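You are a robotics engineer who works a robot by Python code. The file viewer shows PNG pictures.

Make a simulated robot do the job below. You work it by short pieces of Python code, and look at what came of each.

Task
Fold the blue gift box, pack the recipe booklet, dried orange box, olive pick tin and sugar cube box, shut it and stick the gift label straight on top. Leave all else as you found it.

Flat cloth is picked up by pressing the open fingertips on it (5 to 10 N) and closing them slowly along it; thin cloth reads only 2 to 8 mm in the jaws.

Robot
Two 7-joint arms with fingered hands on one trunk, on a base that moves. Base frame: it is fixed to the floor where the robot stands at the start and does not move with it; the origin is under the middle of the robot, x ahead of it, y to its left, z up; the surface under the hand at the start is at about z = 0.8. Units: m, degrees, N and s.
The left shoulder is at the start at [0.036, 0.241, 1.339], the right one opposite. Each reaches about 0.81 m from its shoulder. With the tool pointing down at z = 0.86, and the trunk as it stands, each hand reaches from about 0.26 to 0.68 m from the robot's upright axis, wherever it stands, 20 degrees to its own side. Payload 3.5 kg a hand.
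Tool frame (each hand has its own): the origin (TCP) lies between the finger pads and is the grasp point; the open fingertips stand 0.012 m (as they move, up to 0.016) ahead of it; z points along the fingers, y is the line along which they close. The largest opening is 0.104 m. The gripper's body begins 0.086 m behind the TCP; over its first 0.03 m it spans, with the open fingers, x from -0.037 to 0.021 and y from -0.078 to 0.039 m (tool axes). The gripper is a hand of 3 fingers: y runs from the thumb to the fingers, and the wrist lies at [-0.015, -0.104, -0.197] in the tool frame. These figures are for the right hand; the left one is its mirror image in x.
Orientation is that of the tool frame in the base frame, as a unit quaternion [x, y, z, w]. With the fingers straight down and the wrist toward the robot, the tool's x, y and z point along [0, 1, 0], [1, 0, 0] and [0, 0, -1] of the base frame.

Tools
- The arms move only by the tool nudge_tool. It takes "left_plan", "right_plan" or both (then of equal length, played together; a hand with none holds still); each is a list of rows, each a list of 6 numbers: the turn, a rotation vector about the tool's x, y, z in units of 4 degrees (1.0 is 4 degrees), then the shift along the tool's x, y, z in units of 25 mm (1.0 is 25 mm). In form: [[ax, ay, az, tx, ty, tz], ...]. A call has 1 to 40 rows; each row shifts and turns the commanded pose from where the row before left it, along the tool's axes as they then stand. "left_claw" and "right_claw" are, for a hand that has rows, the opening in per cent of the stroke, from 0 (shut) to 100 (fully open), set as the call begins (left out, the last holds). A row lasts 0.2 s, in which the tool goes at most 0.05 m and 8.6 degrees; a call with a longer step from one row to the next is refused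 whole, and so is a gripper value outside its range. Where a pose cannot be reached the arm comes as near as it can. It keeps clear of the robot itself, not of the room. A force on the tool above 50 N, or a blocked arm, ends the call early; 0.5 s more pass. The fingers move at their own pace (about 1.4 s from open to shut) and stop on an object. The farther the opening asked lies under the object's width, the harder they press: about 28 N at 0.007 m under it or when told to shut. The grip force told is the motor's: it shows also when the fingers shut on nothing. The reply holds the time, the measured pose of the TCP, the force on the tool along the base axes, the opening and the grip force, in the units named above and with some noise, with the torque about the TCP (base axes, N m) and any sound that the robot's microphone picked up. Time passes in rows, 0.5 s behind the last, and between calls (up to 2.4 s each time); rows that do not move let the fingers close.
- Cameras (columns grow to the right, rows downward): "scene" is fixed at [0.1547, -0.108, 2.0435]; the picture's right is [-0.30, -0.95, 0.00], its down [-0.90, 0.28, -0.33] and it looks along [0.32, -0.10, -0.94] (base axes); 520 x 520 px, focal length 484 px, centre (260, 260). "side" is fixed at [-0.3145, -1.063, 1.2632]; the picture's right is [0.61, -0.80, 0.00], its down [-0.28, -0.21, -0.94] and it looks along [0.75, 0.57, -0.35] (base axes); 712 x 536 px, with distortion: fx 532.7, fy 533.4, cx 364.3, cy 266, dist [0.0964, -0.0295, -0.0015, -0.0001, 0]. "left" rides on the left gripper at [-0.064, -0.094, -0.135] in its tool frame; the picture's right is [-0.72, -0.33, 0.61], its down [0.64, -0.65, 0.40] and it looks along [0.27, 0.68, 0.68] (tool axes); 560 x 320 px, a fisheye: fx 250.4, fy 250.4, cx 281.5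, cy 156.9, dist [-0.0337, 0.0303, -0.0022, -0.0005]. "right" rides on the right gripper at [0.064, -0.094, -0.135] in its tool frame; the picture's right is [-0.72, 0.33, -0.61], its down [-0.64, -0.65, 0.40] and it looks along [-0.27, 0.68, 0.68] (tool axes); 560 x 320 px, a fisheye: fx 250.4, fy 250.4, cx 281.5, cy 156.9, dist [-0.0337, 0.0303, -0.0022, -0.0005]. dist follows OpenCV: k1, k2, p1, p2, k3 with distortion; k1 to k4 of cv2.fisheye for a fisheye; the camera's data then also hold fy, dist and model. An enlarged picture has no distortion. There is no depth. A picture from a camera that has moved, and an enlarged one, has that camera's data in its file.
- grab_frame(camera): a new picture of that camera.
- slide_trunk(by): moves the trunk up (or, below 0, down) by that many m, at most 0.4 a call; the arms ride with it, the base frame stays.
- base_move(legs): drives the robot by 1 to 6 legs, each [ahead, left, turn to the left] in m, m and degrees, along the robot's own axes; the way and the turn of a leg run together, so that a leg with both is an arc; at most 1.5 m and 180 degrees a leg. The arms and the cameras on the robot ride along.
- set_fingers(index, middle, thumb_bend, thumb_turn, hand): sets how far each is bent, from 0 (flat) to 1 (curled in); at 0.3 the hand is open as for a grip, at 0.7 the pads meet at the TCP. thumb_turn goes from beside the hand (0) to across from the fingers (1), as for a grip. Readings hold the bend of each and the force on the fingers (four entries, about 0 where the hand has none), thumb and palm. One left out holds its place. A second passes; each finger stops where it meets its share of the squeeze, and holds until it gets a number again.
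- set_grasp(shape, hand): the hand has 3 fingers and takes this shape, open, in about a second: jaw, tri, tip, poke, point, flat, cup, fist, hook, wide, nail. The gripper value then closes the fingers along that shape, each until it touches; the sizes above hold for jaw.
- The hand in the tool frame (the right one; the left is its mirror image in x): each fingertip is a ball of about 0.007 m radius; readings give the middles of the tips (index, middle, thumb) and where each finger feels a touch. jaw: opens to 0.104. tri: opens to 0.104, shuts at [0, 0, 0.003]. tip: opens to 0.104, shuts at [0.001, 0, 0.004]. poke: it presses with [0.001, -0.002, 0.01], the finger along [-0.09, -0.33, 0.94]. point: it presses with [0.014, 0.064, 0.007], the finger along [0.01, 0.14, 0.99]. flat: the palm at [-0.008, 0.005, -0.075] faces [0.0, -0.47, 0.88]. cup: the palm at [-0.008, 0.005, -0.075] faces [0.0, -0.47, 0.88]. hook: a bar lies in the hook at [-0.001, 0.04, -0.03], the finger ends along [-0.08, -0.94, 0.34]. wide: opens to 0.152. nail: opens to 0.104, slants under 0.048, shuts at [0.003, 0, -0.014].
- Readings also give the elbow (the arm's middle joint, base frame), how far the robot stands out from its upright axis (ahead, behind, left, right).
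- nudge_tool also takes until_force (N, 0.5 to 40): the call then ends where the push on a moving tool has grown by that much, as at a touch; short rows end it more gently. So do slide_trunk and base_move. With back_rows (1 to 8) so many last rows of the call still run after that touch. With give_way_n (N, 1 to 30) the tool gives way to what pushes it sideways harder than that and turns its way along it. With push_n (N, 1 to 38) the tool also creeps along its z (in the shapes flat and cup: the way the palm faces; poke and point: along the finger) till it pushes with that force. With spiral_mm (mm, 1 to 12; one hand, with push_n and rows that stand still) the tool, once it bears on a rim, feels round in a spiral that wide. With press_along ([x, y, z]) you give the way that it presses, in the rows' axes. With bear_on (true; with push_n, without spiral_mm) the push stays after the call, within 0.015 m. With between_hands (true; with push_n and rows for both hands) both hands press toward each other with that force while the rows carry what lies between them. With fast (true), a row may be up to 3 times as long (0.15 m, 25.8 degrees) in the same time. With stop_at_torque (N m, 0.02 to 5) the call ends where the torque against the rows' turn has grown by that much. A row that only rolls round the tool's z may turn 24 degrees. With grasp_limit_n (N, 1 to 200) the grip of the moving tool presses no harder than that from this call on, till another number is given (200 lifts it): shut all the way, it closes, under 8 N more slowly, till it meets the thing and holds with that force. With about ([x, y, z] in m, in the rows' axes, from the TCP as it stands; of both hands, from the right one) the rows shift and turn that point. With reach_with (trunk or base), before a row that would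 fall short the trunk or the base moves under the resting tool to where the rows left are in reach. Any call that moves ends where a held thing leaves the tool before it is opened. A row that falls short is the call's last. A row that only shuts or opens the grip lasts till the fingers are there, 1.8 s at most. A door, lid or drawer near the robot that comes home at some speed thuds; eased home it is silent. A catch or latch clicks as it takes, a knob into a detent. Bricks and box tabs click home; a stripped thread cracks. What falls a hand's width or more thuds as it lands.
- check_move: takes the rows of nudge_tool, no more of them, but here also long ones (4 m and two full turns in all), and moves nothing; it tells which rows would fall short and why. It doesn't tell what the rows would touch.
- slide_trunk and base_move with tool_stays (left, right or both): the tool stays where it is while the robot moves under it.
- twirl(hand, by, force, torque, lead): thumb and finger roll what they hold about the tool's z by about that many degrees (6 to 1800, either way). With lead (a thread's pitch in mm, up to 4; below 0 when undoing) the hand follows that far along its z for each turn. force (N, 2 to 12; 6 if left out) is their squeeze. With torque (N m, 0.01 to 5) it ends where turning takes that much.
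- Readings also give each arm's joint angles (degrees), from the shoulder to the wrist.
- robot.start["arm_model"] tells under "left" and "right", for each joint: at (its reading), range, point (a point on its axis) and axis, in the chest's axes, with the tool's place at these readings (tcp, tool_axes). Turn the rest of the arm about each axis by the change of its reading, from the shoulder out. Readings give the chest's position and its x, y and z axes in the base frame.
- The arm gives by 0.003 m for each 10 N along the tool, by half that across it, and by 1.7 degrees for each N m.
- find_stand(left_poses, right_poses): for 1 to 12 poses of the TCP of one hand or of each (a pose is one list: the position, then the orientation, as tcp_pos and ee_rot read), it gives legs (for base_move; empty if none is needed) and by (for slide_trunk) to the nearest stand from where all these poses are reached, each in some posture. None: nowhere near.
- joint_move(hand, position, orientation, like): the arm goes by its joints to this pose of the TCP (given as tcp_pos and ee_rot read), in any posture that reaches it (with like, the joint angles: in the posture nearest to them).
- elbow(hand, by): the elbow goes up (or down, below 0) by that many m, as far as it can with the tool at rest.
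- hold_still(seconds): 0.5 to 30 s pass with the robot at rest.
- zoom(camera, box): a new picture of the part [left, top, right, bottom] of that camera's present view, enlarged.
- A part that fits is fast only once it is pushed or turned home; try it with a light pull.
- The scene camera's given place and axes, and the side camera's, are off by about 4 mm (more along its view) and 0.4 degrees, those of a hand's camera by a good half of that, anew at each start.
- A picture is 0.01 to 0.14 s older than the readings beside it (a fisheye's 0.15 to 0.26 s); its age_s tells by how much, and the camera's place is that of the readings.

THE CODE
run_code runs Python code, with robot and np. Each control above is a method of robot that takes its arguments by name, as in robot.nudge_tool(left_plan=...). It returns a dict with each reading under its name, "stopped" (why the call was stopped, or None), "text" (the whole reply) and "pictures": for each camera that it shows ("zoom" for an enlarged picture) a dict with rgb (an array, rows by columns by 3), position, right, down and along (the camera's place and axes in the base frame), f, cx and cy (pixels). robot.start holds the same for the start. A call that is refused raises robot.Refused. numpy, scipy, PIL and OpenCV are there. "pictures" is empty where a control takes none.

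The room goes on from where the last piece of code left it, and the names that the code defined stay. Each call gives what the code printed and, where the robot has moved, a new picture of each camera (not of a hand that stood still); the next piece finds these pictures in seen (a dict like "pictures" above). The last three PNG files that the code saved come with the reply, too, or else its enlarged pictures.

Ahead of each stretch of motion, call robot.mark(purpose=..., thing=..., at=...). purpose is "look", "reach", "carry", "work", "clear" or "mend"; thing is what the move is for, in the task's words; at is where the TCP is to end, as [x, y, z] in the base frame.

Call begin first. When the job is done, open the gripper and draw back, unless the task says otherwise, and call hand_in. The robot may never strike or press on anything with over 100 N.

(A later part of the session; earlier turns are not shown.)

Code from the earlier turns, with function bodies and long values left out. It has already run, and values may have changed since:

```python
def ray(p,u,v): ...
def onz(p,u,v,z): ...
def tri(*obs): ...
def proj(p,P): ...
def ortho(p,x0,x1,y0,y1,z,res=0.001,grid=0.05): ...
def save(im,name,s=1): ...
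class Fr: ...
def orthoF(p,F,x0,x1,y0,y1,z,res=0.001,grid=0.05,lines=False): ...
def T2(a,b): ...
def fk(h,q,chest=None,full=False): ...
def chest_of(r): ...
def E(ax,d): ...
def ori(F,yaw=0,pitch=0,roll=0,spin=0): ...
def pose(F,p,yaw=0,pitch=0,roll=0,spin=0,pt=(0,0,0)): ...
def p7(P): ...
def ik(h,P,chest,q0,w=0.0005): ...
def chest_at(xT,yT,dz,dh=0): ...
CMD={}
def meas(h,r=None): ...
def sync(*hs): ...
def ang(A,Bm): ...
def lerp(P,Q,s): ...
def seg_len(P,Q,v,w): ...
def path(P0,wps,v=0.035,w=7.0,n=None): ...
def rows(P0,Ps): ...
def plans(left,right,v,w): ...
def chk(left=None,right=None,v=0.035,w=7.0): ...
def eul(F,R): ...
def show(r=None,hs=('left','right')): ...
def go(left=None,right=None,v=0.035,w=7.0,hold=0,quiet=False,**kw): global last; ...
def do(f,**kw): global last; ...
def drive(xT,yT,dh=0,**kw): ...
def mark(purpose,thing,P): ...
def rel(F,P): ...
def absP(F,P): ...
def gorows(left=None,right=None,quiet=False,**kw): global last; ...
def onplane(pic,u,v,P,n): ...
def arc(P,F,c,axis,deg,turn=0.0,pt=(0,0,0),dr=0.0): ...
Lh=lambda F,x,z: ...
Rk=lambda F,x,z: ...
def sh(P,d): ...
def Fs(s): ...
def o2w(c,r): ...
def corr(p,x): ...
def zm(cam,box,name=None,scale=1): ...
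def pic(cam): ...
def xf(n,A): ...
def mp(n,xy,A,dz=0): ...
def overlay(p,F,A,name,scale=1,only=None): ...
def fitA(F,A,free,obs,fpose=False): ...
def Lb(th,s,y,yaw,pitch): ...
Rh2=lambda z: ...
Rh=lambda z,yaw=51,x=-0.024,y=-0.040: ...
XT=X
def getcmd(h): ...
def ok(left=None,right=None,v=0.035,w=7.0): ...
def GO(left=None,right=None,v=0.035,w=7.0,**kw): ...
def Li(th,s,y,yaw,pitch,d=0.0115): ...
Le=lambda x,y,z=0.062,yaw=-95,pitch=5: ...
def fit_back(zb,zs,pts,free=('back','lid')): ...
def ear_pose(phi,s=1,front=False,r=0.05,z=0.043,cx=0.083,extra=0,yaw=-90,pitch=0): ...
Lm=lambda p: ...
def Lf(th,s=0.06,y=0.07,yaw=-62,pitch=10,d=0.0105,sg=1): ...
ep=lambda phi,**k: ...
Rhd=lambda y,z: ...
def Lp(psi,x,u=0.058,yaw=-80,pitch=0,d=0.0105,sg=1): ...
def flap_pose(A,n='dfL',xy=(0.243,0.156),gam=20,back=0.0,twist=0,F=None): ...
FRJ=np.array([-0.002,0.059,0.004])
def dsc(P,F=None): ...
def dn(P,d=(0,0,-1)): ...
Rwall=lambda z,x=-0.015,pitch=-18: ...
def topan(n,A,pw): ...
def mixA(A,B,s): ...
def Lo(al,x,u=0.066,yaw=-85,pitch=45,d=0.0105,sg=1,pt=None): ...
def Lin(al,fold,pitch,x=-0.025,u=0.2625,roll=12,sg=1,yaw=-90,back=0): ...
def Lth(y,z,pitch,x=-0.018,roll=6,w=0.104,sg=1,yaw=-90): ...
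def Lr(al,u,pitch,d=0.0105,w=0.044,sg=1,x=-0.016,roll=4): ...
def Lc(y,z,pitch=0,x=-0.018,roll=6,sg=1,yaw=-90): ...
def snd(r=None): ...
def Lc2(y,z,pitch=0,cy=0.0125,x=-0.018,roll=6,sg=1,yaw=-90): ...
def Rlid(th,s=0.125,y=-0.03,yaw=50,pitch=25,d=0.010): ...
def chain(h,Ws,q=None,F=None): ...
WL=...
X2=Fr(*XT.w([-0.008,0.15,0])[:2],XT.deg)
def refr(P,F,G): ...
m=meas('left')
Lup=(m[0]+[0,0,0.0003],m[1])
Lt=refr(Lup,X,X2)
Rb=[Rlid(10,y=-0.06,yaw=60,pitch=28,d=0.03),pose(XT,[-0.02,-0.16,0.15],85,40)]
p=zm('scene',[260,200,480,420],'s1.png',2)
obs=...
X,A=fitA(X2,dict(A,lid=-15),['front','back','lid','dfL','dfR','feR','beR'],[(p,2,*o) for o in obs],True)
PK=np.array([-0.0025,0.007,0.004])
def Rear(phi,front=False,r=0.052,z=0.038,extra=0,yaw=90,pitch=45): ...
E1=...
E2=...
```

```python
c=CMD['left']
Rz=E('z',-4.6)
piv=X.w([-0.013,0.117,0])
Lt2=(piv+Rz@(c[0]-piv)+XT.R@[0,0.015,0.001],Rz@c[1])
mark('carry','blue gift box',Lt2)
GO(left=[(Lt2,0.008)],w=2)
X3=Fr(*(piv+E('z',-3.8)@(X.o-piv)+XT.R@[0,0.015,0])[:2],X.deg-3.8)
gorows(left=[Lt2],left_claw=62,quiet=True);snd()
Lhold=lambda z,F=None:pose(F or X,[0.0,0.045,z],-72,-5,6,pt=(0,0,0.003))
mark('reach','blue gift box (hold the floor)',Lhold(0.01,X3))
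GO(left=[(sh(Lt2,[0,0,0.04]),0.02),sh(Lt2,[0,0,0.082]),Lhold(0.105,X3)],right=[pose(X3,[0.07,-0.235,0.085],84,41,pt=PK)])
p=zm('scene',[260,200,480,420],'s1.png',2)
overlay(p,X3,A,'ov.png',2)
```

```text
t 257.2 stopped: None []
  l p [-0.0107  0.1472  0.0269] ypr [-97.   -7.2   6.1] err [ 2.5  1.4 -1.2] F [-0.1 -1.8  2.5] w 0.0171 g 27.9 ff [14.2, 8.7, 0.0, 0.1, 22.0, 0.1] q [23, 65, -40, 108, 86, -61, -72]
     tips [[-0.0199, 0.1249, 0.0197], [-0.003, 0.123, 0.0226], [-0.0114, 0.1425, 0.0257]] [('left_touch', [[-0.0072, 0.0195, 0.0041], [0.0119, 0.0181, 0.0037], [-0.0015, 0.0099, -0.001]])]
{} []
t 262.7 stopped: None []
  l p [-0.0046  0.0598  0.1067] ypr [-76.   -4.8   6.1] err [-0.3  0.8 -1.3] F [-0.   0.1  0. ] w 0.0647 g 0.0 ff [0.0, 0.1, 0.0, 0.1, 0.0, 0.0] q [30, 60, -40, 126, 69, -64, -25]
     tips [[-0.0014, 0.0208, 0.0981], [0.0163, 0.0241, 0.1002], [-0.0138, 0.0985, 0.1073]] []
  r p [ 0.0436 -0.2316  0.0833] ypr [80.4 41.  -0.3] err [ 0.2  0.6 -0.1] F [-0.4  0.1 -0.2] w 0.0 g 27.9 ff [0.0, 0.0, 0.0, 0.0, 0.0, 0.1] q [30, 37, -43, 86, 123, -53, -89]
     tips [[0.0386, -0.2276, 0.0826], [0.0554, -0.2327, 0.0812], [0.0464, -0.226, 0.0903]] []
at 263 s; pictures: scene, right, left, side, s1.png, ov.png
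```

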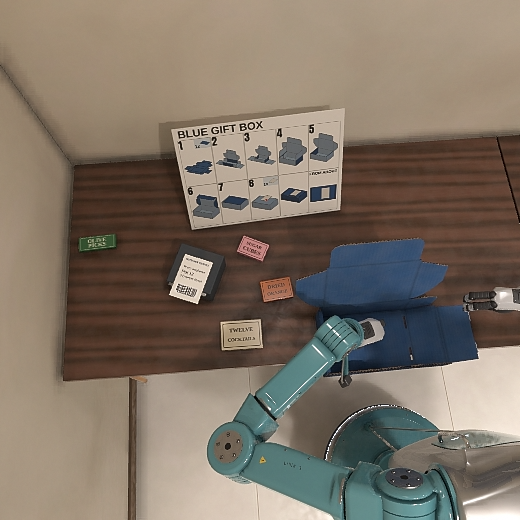

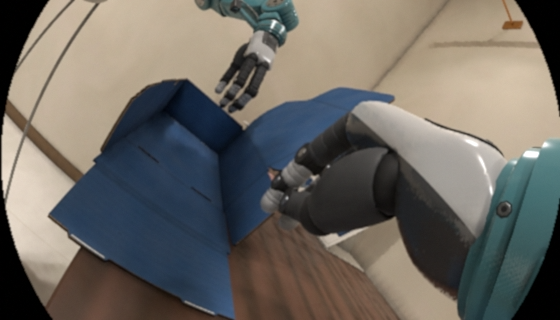

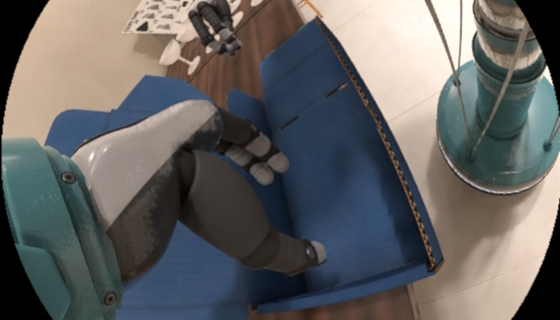

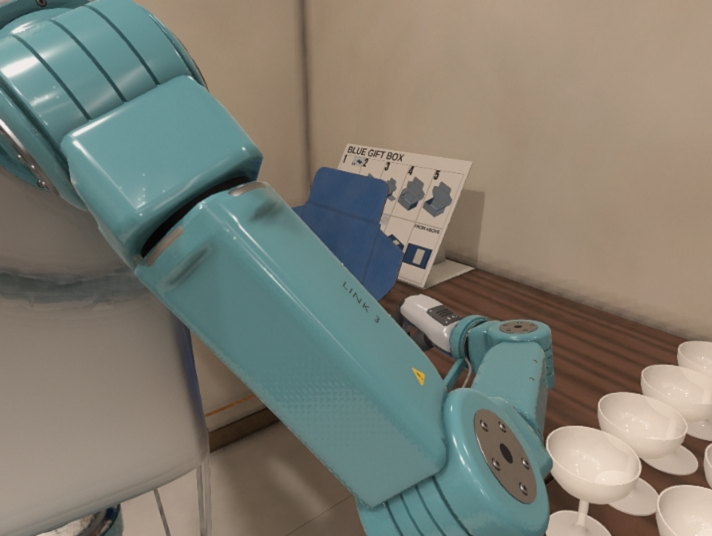

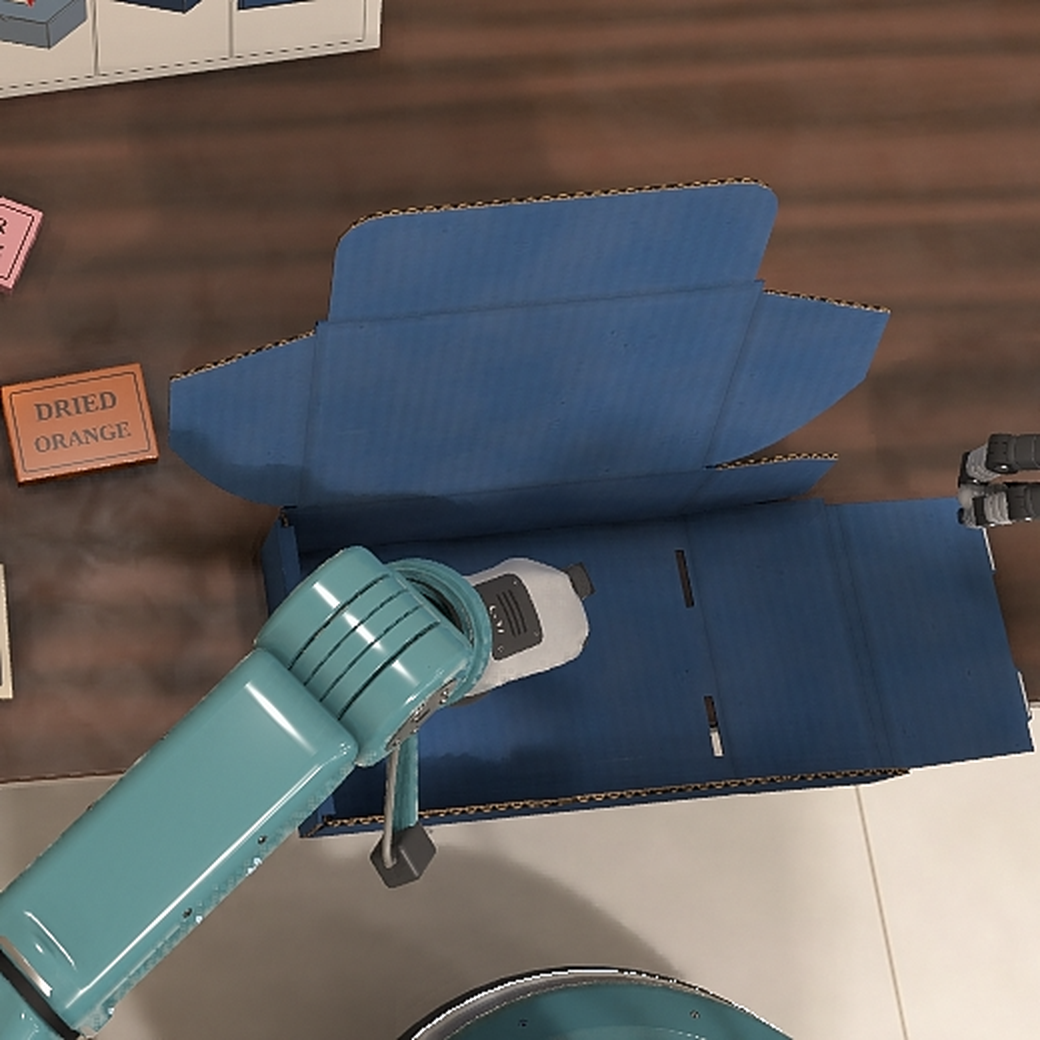

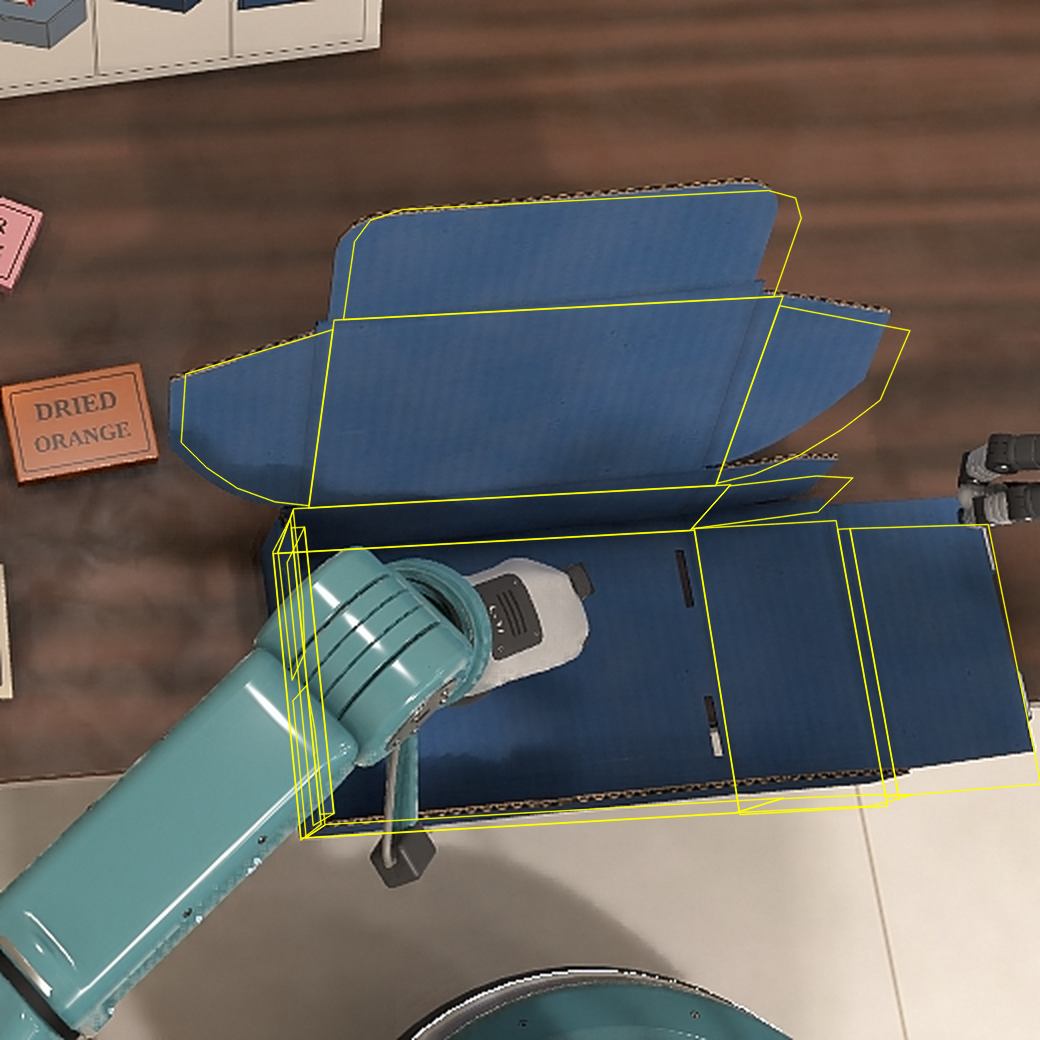

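```python
obs=[('base',(-0.078,0.1205),(301,836)),('outR',(0.079,-0.1995),(824,504)),('inR',(-0.072,-0.2847),(1033,751)),('lid',(0.309,0.1085),(317,323)),('lid',(0.309,-0.1085),(763,281)),('dfR',(0.2775,-0.179),(889,312)),('dfL',(0.2775,0.179),(171,381)),
('back',(0.157,-0.1165),(718,467)),('beR',(0.139,-0.1895),(836,458)),('front',(-0.158,0.1165),(327,822)),('feR',(-0.139,-0.1895),(908,773)),('base',(0.041,-0.113),(684,578)),('base',(-0.041,-0.113),(713,726))]
X,A=fitA(X3,A,['front','back','lid','dfL','dfR','feR','beR'],[(p,2,*o) for o in obs],True);FR=X
print(XT.l(X.o),X.deg-XT.deg,'edge',[X.l(XT.w([-0.045,y,0])).round(3) for y in(0.27,0.15,-0.12)])
def Rear(phi,front=False,r=0.054,z=0.038,extra=0,yaw=90,pitch=42):
    t=np.radians(phi);d=0.011+0.009*abs(np.cos(t));cx=0.081 if front else 0.084
    x=cx-r*np.sin(t)+d*np.cos(t)+extra;y=0.1165+r*np.cos(t)+d*np.sin(t)
    return pose(X,[-x if front else x,-y,z],yaw,pitch,pt=PK)
E0=[pose(X,[0.118,-0.215,0.045],82,42,pt=PK),Rear(0,extra=0.012,r=0.06,yaw=82)]
E1=[Rear(20,yaw=84),Rear(50,yaw=87)]+[Rear(a) for a in(80,110,140,163)]
assert ok(right=E0+E1)
mark('reach','blue gift box (floor and right back ear)',E0[-1])
GO(left=[Lhold(0.04),(Lhold(0.013),0.012)],right=E0,left_claw=0,hold=1)
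c=Lhold(0.009);gorows(left=[c]*6,push_n=20,bear_on=True,press_along=dn(c));CMD['left']=getcmd('left')
p=zm('scene',[300,230,500,430],'s1.png',2)
```

```text
{'front': np.float64(89.7), 'back': np.float64(85.2), 'lid': np.float64(-17.2), 'dfL': np.float64(2.1), 'dfR': np.float64(0.5), 'feR': np.float64(-2.1), 'beR': np.float64(-3.9)} [4.8 2.3 2.3] res mm [1.3 3.1 1.4 0.5 0.3 0.9 0.  0.9 0.8 0.  0.4 0.8 0.4]
[-0.00613942  0.16647424  0.        ] 1.059688696033481 edge [array([-0.037,  0.104,  0.   ]), array([-0.039, -0.016,  0.   ]), array([-0.044, -0.286,  0.   ])]
t 264.3 stopped: None []
  l p [0.0018 0.0418 0.0186] ypr [-71.9  -4.3   6. ] err [ 2.  -2.9  2.6] F [ 0.3 -2.4  6.2] w 0.0296 g 0.1 ff [6.1, 0.1, 0.1, 0.0, 0.0, 0.0] q [23, 55, -45, 115, 60, -54, -30]
     tips [[0.0026, 0.0195, 0.0125], [0.0184, 0.0275, 0.0148], [-0.0056, 0.0644, 0.0172]] [('left_touch', [[-0.0101, 0.0232, 0.0123], None, None])]
  r p [ 0.1114 -0.185   0.0349] ypr [81.7 42.2  0.1] err [-1.  -1.1 -1.4] F [ 0.1 -0.4  0.8] w 0.0 g 28.4 ff [0.0, 0.0, 0.1, 0.1, 0.0, 0.0] q [40, 18, -45, 56, 122, -59, -101]
     tips [[0.1063, -0.1812, 0.0343], [0.1232, -0.1858, 0.0327], [0.1141, -0.1795, 0.042]] []
t 266.0 stopped: None []
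  l p [0.0024 0.0409 0.0148] ypr [-71.9  -4.1   5.9] err [0. 0. 0.] F [ 0.3 -3.8 16.3] w 0.0 g 27.9 ff [31.1, 0.0, 0.0, 0.0, 0.0, 0.1] q [23, 54, -45, 114, 60, -53, -30]
     tips [[-0.0021, 0.0379, 0.0108], [0.013, 0.0433, 0.0133], [0.0036, 0.0435, 0.0145]] [('left_touch', [[-0.0059, 0.0024, 0.0065], None, None])]
at 266 s; pictures: scene, right, left, side, s1.png
```

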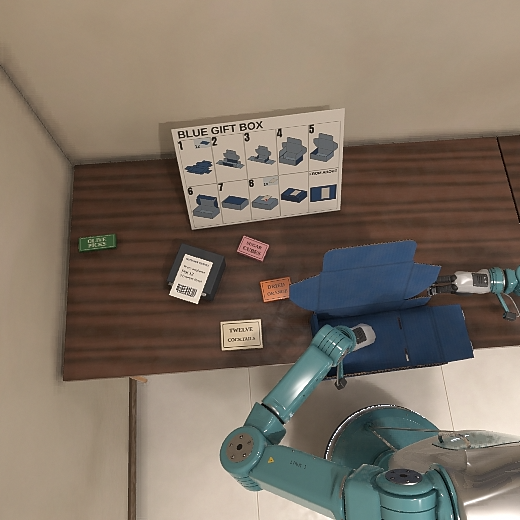

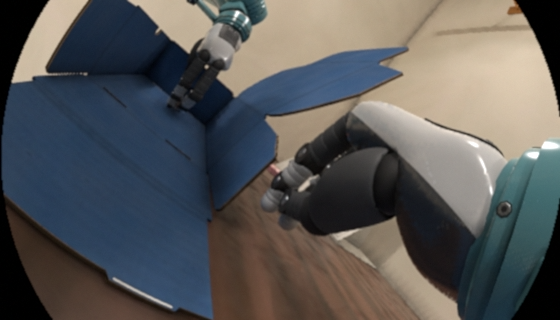

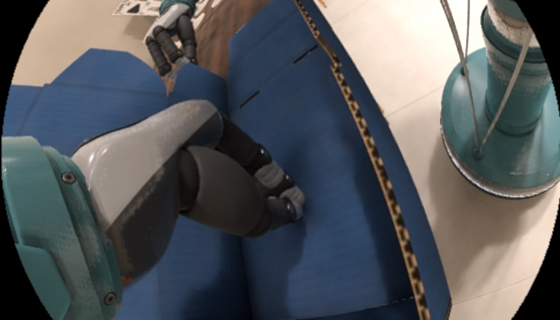

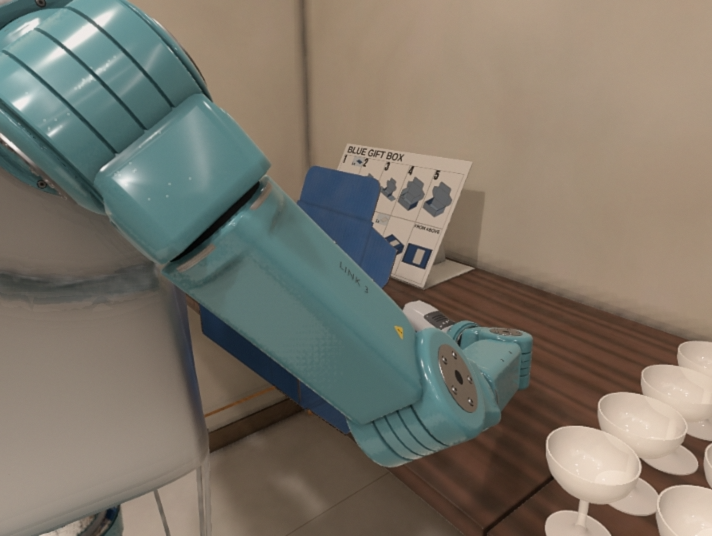

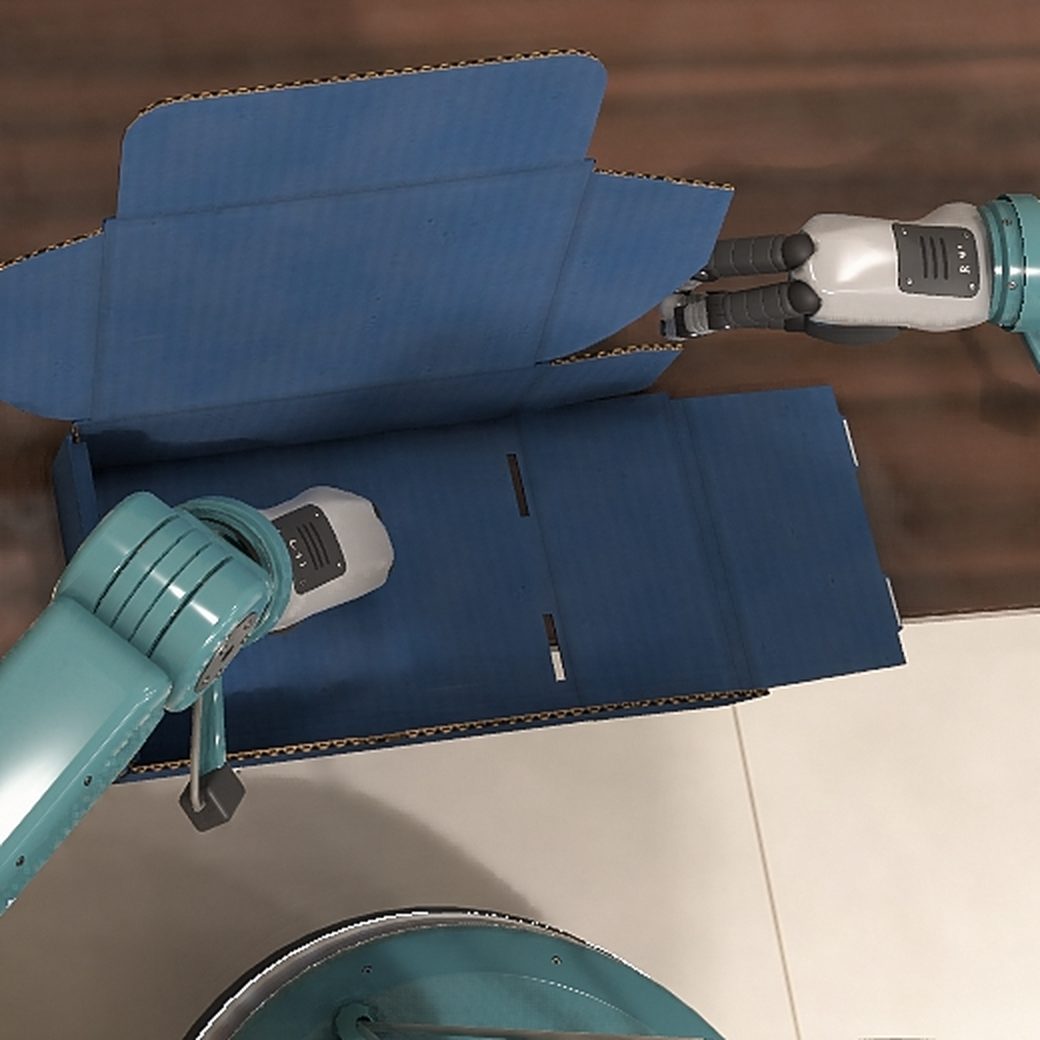

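```python
obs=[('outR',(0.079,-0.1995),(667,393)),('inR',(-0.072,-0.2847),(905,663)),('inR',(0.072,-0.2847),(832,386)),('lid',(0.309,0.1085),(105,220)),('lid',(0.309,-0.1085),(593,159)),('dfR',(0.2775,-0.179),(733,188)),
('back',(0.157,-0.1165),(551,363)),('beR',(0.139,-0.1895),(681,347)),('feR',(-0.139,-0.1895),(768,692)),('base',(0.041,-0.113),(518,485)),('base',(-0.041,-0.113),(554,647))]
X,A=fitA(X,A,['back','lid','dfR','feR','beR'],[(p,2,*o) for o in obs],True);FR=X
print(XT.l(X.o),X.deg-XT.deg,'edge',[X.l(XT.w([-0.045,y,0])).round(3) for y in(0.27,0.15,-0.12)])
E1=[Rear(0,extra=0.006,r=0.056,yaw=82),Rear(20,yaw=84),Rear(50,yaw=87)]+[Rear(a) for a in(80,110,140,163)]
mark('work','blue gift box (right back ear)',E1[-1])
r=GO(right=E1,v=0.016)
show(hs=('left',));snd()
p=zm('scene',[300,230,500,430],'s1.png',2)
overlay(p,X,dict(A,beR=160),'ov.png',2)
```

```text
{'back': np.float64(85.5), 'lid': np.float64(-17.6), 'dfR': np.float64(0.4), 'feR': np.float64(-1.7), 'beR': np.float64(-4.3)} [-4.3 12.7  1.8] res mm [0.8 1.3 0.9 0.3 0.4 0.6 0.9 0.2 0.5 0.4 0.1]
[-0.01068535  0.17907381  0.        ] 2.8543720503713566 edge [array([-0.03 ,  0.093,  0.   ]), array([-0.036, -0.027,  0.   ]), array([-0.049, -0.297,  0.   ])]
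t 269.7 stopped: None []
  r p [ 0.0477 -0.0793  0.0359] ypr [90.1 41.9 -0.6] err [ 0.7 -0.9 -0.4] F [-0.5  0.3  0.7] w 0.0 g 28.0 ff [0.0, 1.2, 0.1, 0.0, 0.1, 0.0] q [39, 8, -53, 60, 116, -53, -97]
     tips [[0.0427, -0.0797, 0.034], [0.0597, -0.0804, 0.0343], [0.0494, -0.0735, 0.0457]] [('right_touch', [None, [-0.0181, 0.0137, -0.0063], None])]
t 269.7 stopped: None []
  l p [0.0089 0.0276 0.0122] ypr [-73.7  -4.2   6.2] err [ 1.7 -3.8  4.3] F [-0.5 -4.3 20.3] w 0.0 g 28.0 ff [31.8, 0.1, 0.1, 0.0, 0.0, 0.0] q [23, 54, -45, 114, 60, -53, -31]
     tips [[0.0034, 0.0293, 0.0108], [0.0228, 0.0304, 0.0104], [0.0122, 0.0255, 0.0126]] [('left_touch', [[-0.0058, -0.0014, 0.003], None, None])]
{} []
at 270 s; pictures: scene, right, side, s1.png, ov.png
```

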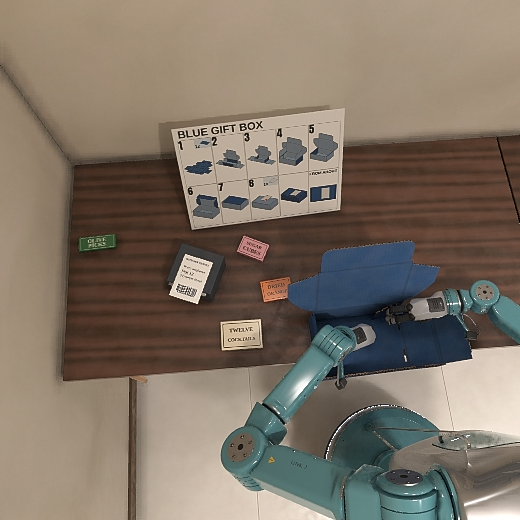

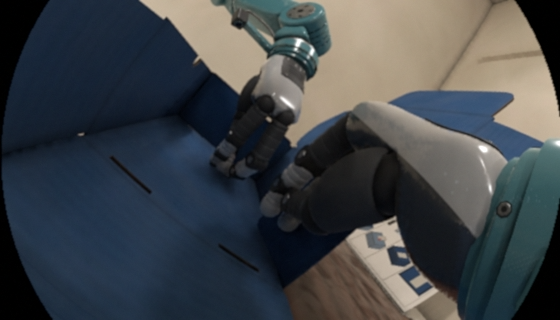

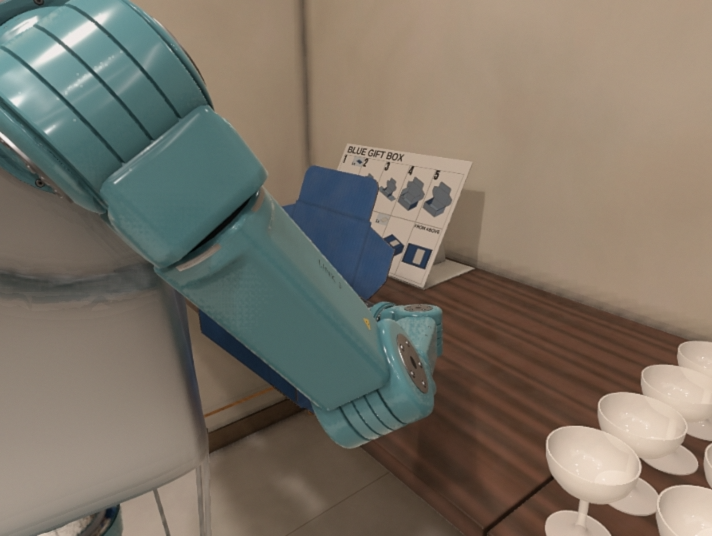

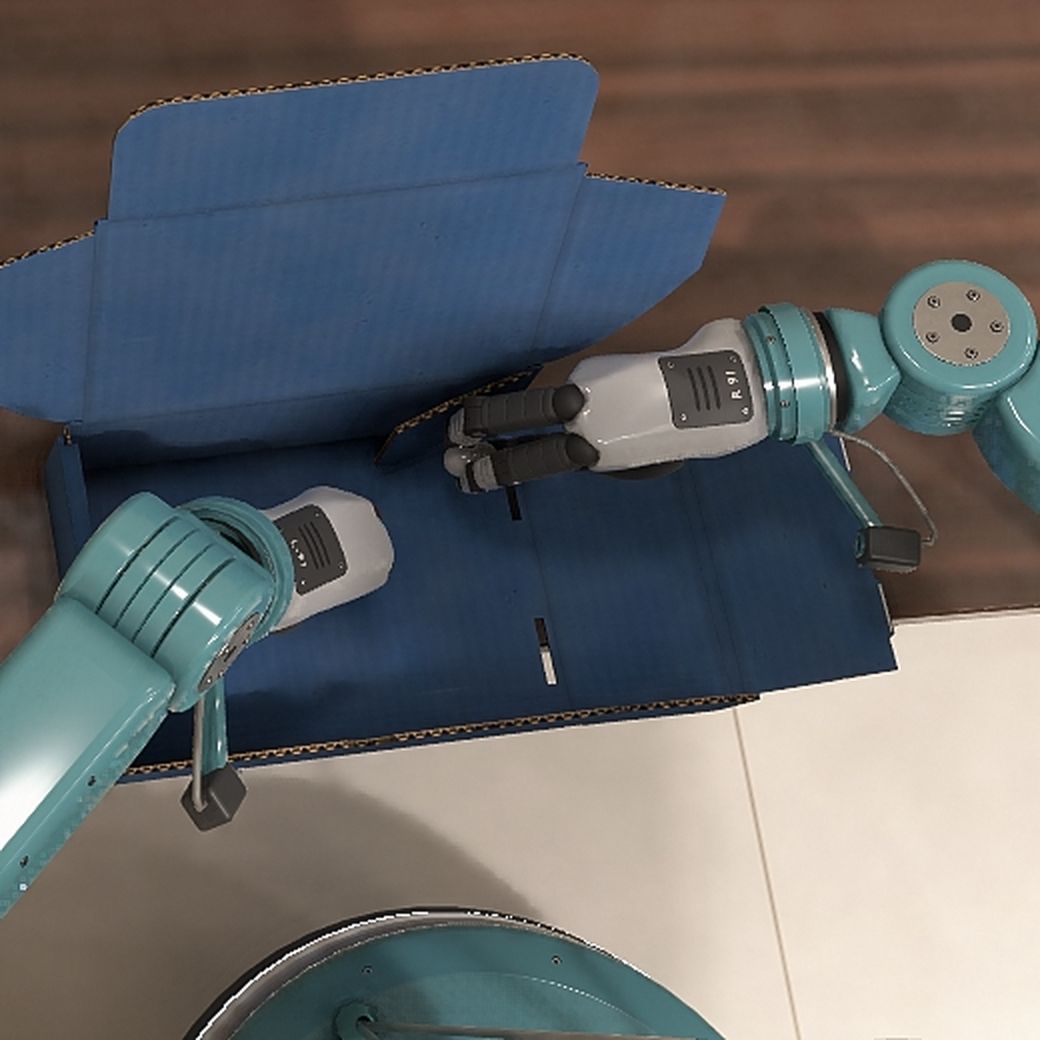

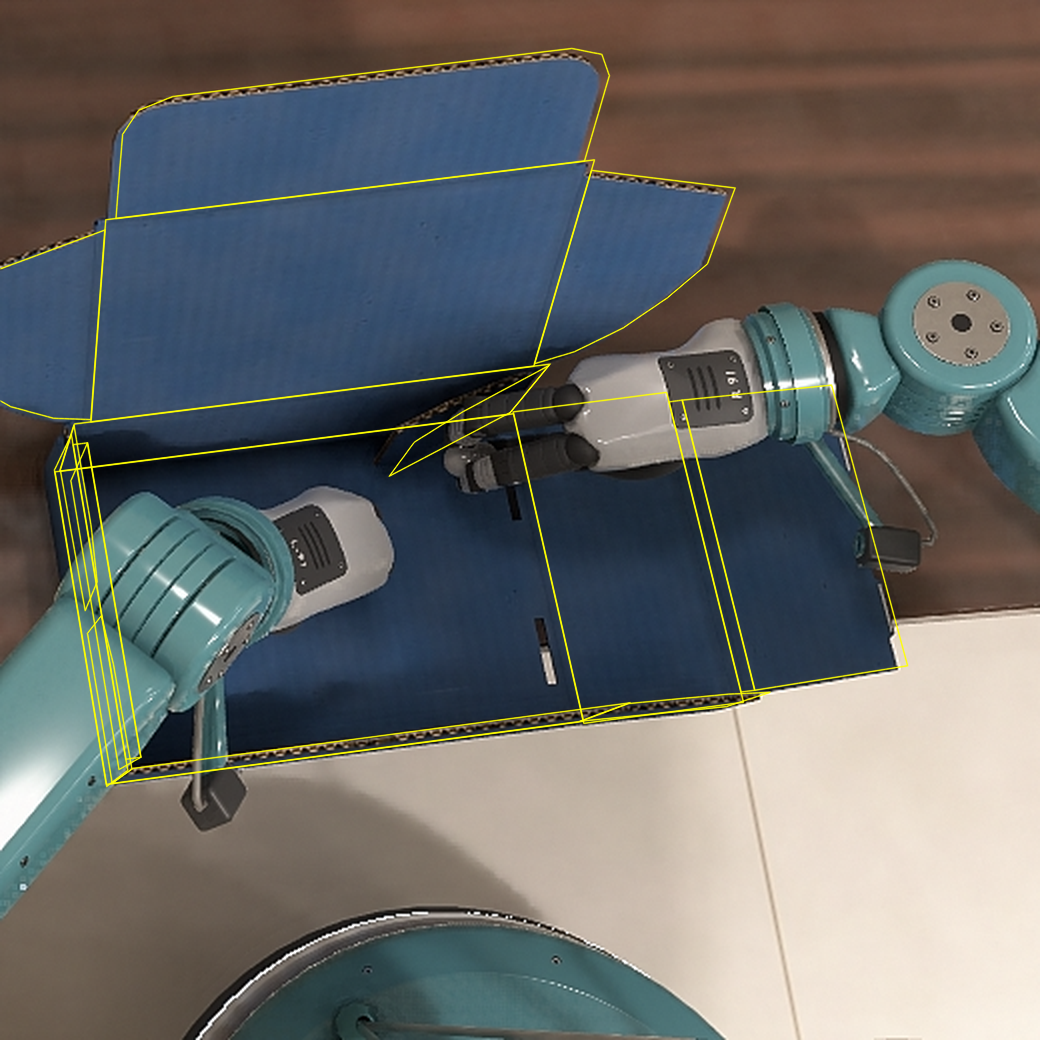

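```python
X=Fr(*X.w([-0.0005,0.0045,0])[:2],X.deg-0.2);FR=X
E2=[(pose(X,[0.03,-0.09,0.06],90,42,pt=PK),0.02),pose(X,[0.0,-0.115,0.108],90,42,pt=PK),pose(X,[-0.095,-0.175,0.108],90,42,pt=PK),Rear(0,True,extra=0.014,r=0.058,z=0.075),Rear(0,True,extra=0.008,z=0.045)]
E3=[Rear(a,True) for a in(20,50,80,110,140,164)]
assert ok(right=E2+E3)
mark('reach','blue gift box (right front ear)',E2[-1])
GO(right=E2)
mark('work','blue gift box (right front ear)',E3[-1])
GO(right=E3,v=0.016)
show(hs=('left',));snd()
p=zm('scene',[300,230,500,430],'s1.png',2)
overlay(p,X,dict(A,beR=90,feR=162),'ov.png',2)
```

```text
t 272.1 stopped: None []
  r p [-0.1106 -0.1782  0.0438] ypr [90.1 42.2 -0.4] err [0.9 0.2 0.5] F [-1.3 -0.  -0.8] w 0.0 g 27.9 ff [0.0, 0.0, 0.0, 0.1, 0.0, 0.0] q [16, 38, -53, 104, 115, -42, -93]
     tips [[-0.1156, -0.1785, 0.042], [-0.0986, -0.1792, 0.0421], [-0.1088, -0.1724, 0.0536]] []
t 274.7 stopped: None []
  r p [-0.0491 -0.0777  0.0347] ypr [90.1 41.9 -0.4] err [ 0.6  0.2 -1.6] F [ 0.1 -0.3 -1. ] w 0.0 g 10.7 ff [0.4, 0.1, 0.0, 0.0, 0.0, 0.1] q [28, 19, -60, 87, 110, -39, -88]
     tips [[-0.0559, -0.0778, 0.033], [-0.0385, -0.0812, 0.0325], [-0.0478, -0.0721, 0.0436]] [('right_touch', [[0.0183, 0.0216, -0.033], None, None])]
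t 274.7 stopped: None []
  l p [0.0095 0.0232 0.0121] ypr [-73.5  -4.2   6.3] err [ 1.8 -3.8  4.2] F [-0.9 -5.1 20.9] w 0.0 g 28.0 ff [0.0, 0.0, 0.1, 0.1, 0.1, 0.1] q [23, 54, -45, 114, 60, -53, -30]
     tips [[0.0039, 0.0249, 0.0107], [0.0233, 0.026, 0.0103], [0.0127, 0.0211, 0.0125]] []
{} []
at 275 s; pictures: scene, right, side, s1.png, ov.png
```

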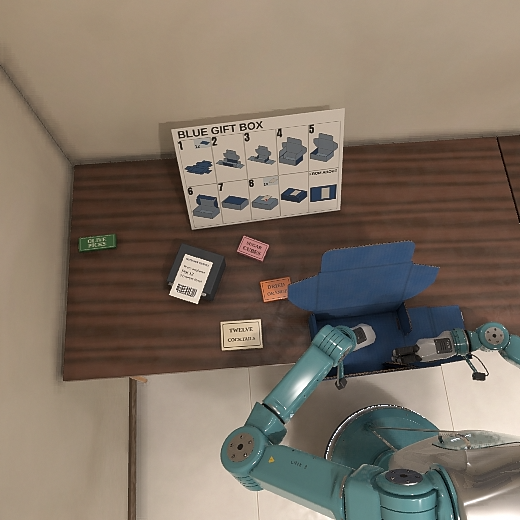

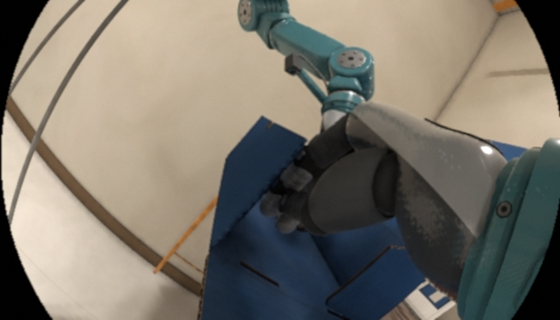

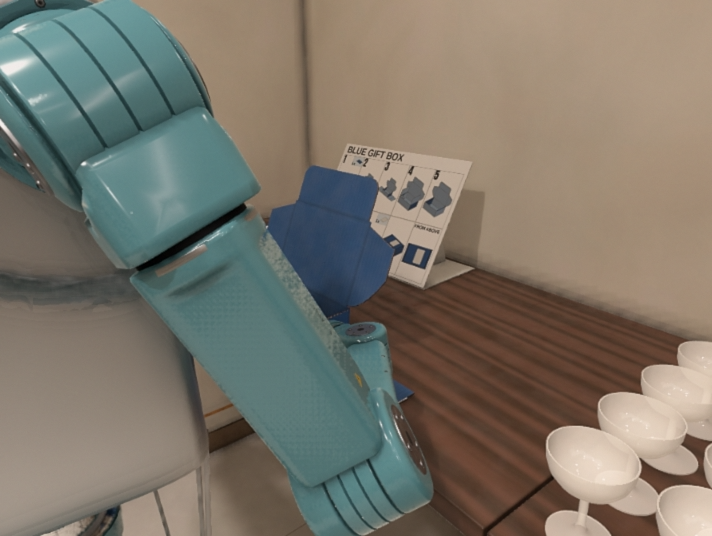

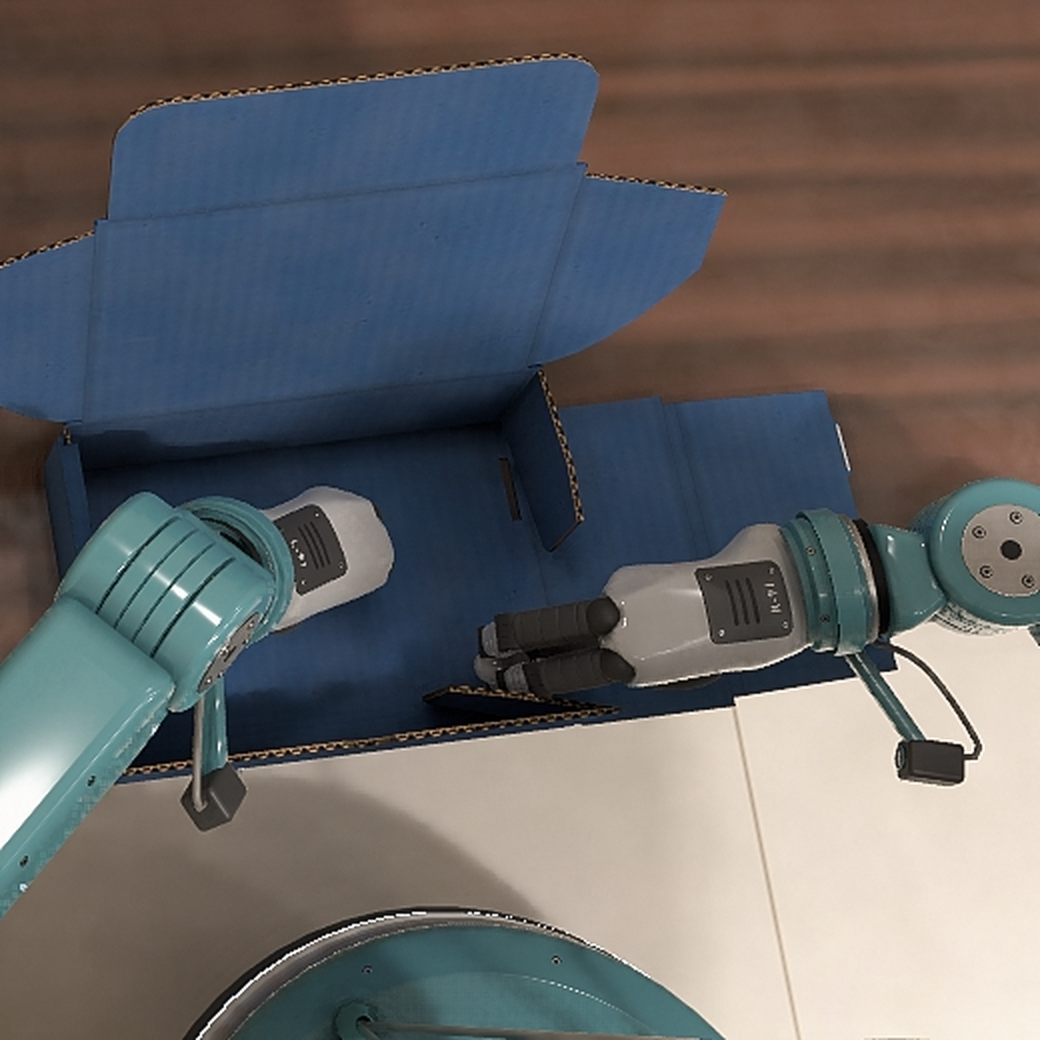

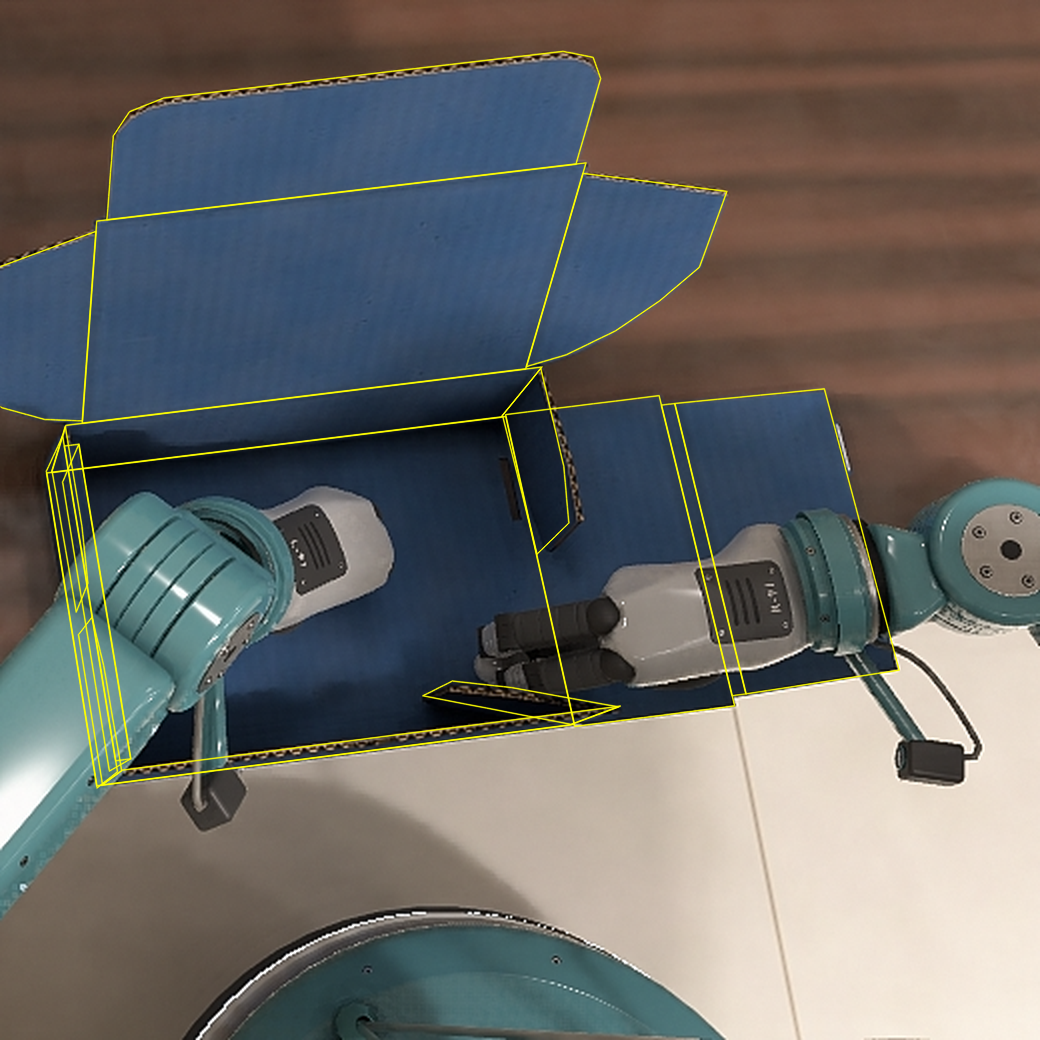

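```python
w=0.055
MJ=np.array([-0.011,w/2+0.0075,0.004]);FJ=np.array([-0.0025,w/2+0.0075,0.004])
def Rwing(psi,u,x,yaw,pitch,d=0.0105,pt=MJ):
    t=np.radians(psi);return pose(X,[x,-(0.119+u*np.cos(t)+d*np.sin(t)),0.002+u*np.sin(t)-d*np.cos(t)],yaw,pitch,pt=pt)
def Rfold(psi,rho,pitch,x=-0.012,d=0.009):
    t=np.radians(psi);s=(psi-90)/100;H=np.array([0.119-0.005*s,0.089-0.004*s])
    return pose(X,[x,-(H[0]+rho*np.cos(t)+d*np.sin(t)),H[1]+rho*np.sin(t)-d*np.cos(t)],90,pitch,pt=FJ)
F0=[(pose(X,[-0.03,-0.09,0.06],90,42,pt=PK),0.02),pose(X,[-0.03,-0.125,0.108],90,44,pt=PK),pose(X,[-0.10,-0.25,0.085],78,55,pt=PK)]
F1=[Rwing(0,0.185,-0.105,70,65,d=-0.02),Rwing(0,0.165,-0.088,70,66,d=0.04),Rwing(0,0.148,-0.062,70,66,d=0.04)]
F2=[Rwing(0,0.148,-0.062,70,66),Rwing(20,0.146,-0.061,71,65),Rwing(43,0.143,-0.05,75,61),Rwing(66,0.14,-0.028,83,58),Rwing(89,0.136,-0.004,90,57)]
F3=[Rfold(115,0.047,57),Rfold(140,0.046,52),Rfold(165,0.046,38),Rfold(185,0.047,28),Lr(89.5,0.054,12,w=w,sg=-1,x=-0.012,roll=2),Lr(89.5,0.049,-3,w=w,sg=-1,x=-0.012,roll=4)]
print(ok(right=F0+F1),ok(right=F0+F1+F2,v=0.05,w=8.5))
r=robot.check_move(right_plan=rows(CMD['right'],path(CMD['right'],[f[0] if isinstance(f[0],tuple) else f for f in F0]+F1+F2+F3,0.06,14)));print(r['text'][:400])
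q=chain('right',F0+F1+F2+F3)
for P in F1+F2+F3: print('thumb',X.l(P[0]+P[1]@[0,-0.036,0.003]).round(3),'fing',X.l(P[0]+P[1]@FJ).round(3),'cam',X.l(P[0]+P[1]@[0.064,-0.094,-0.135]).round(3))
```

```text
True True
every row is in reach
right fingertips at the last pose, as now bent (base frame): [[0.229, -0.506, 0.85], [0.246, -0.512, 0.852], [0.238, -0.496, 0.854]]
[-0.033 -0.098  0.058] [ 31.  22. -59.  90. 111. -41. -84.] 0.0 0.0 [[-0.21, -0.5, 0.18], [-0.02, -0.31, 0.14]]
[-0.033 -0.133  0.106] [ 32.  30. -56.  99. 114. -42. -79.] 0.0 0.0 [[-0.22, -0.54, 0.2], [-0.02, -0.35, 0.18]]
[-0.104 -0.257  0.082] [  -1.   47.  -36.  107.  143.  -47. -116.] 0.0 0.0 [[-0.36, -0.61, 0.21], [-0.14, -0.48, 0.11]]
[-0.122 -0.318 -0.008] [  -6.   35.  -29.   74.  153.  -74. -139.] 0.0 0.0 [[-0.38, -0.56, 0.18], [-0.18, -0.53, -0.02]]
[-0.104 -0.297 -0.068] [   7.   22.  -33.   45.  150.  -86. -146.] 0.0 0.0 [[-0.32, -0.51, 0.15], [-0.17, -0.51, -0.08]]
[-0.078 -0.28  -0.068] [  11.   19.  -34.   41.  149.  -85. -145.] 0.0 0.0 [[-0.3, -0.49, 0.15], [-0.14, -0.49, -0.08]]
[-0.078 -0.28  -0.039] [   6.   25.  -33.   57.  150.  -78. -140.] 0.0 0.0 [[-0.33, -0.52, 0.15], [-0.14, -0.49, -0.05]]
[-0.077 -0.274  0.012] [   0.   31.  -32.   78.  150.  -66. -133.] 0.0 0.0 [[-0.35, -0.55, 0.17], [-0.14, -0.49, 0.0]]
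[-0.066 -0.248  0.063] [   3.   37.  -35.   93.  146.  -54. -121.] 0.0 0.0 [[-0.34, -0.57, 0.18], [-0.11, -0.47, 0.07]]
[-0.042 -0.206  0.098] [  16.   36.  -43.   96.  139.  -50. -108.] 0.0 0.0 [[-0.28, -0.57, 0.19], [-0.05, -0.43, 0.11]]
[-0.015 -0.154  0.111] [  28.   27.  -50.   88.  135.  -53. -101.] 0.0 0.0 [[-0.23, -0.53, 0.19], [0.0, -0.38, 0.13]]
[-0.015 -0.128  0.107] [  29.   24.  -52.   86.  133.  -51. -101.] 0.0 0.0 [[-0.22, -0.52, 0.18], [0.0, -0.35, 0.13]]
[-0.015 -0.112  0.098] [ 32.  24. -56.  87. 128. -46. -96.] 0.0 0.0 [[-0.21, -0.51, 0.19], [0.0, -0.33, 0.14]]
[-0.015 -0.103  0.088] [ 43.  26. -68.  94. 112. -36. -74.] 0.0 0.0 [[-0.17, -0.53, 0.22], [0.0, -0.31, 0.18]]
[-0.015 -0.099  0.077] [ 50.  25. -76.  96.  96. -34. -54.] 0.0 0.0 [[-0.14, -0.52, 0.24], [0.0, -0.28, 0.2]]
[-0.012 -0.096  0.066] [ 56.  20. -80.  98.  71. -44. -27.] 0.0 0.0 [[-0.12, -0.5, 0.25], [-0.0, -0.24, 0.24]]
[-0.012 -0.095  0.052] [ 61.  12. -84.  95.  61. -57. -15.] 0.0 0.0 [[-0.09, -0.46, 0.27], [-0.01, -0.19, 0.26]]
thumb [-0.126 -0.329 -0.042] fing [-0.113 -0.301  0.022] cam [-0.237 -0.448 -0.036]
thumb [-0.109 -0.308 -0.102] fing [-0.096 -0.281 -0.038] cam [-0.22  -0.427 -0.099]
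thumb [-0.083 -0.291 -0.102] fing [-0.07  -0.264 -0.038] cam [-0.194 -0.41  -0.099]
thumb [-0.083 -0.291 -0.073] fing [-0.07  -0.264 -0.008] cam [-0.194 -0.41  -0.07 ]
thumb [-0.081 -0.285 -0.022] fing [-0.069 -0.257  0.042] cam [-0.191 -0.406 -0.016]
thumb [-0.07  -0.262  0.03 ] fing [-0.058 -0.229  0.092] cam [-0.17  -0.389  0.046]
thumb [-0.044 -0.222  0.066] fing [-0.036 -0.184  0.126] cam [-0.125 -0.361  0.09 ]
thumb [-0.015 -0.171  0.079] fing [-0.012 -0.132  0.138] cam [-0.079 -0.319  0.105]
thumb [-0.015 -0.146  0.075] fing [-0.012 -0.106  0.134] cam [-0.079 -0.293  0.102]
thumb [-0.015 -0.132  0.068] fing [-0.012 -0.087  0.123] cam [-0.079 -0.276  0.107]
thumb [-0.015 -0.13   0.064] fing [-0.012 -0.073  0.107] cam [-0.079 -0.26   0.137]
thumb [-0.015 -0.13   0.058] fing [-0.012 -0.067  0.09 ] cam [-0.079 -0.246  0.152]
thumb [-0.012 -0.131  0.056] fing [-0.009 -0.061  0.07 ] cam [-0.081 -0.216  0.176]
thumb [-0.012 -0.131  0.051] fing [-0.009 -0.06   0.046] cam [-0.085 -0.182  0.187]
at 275 s; pictures: scene, side
```

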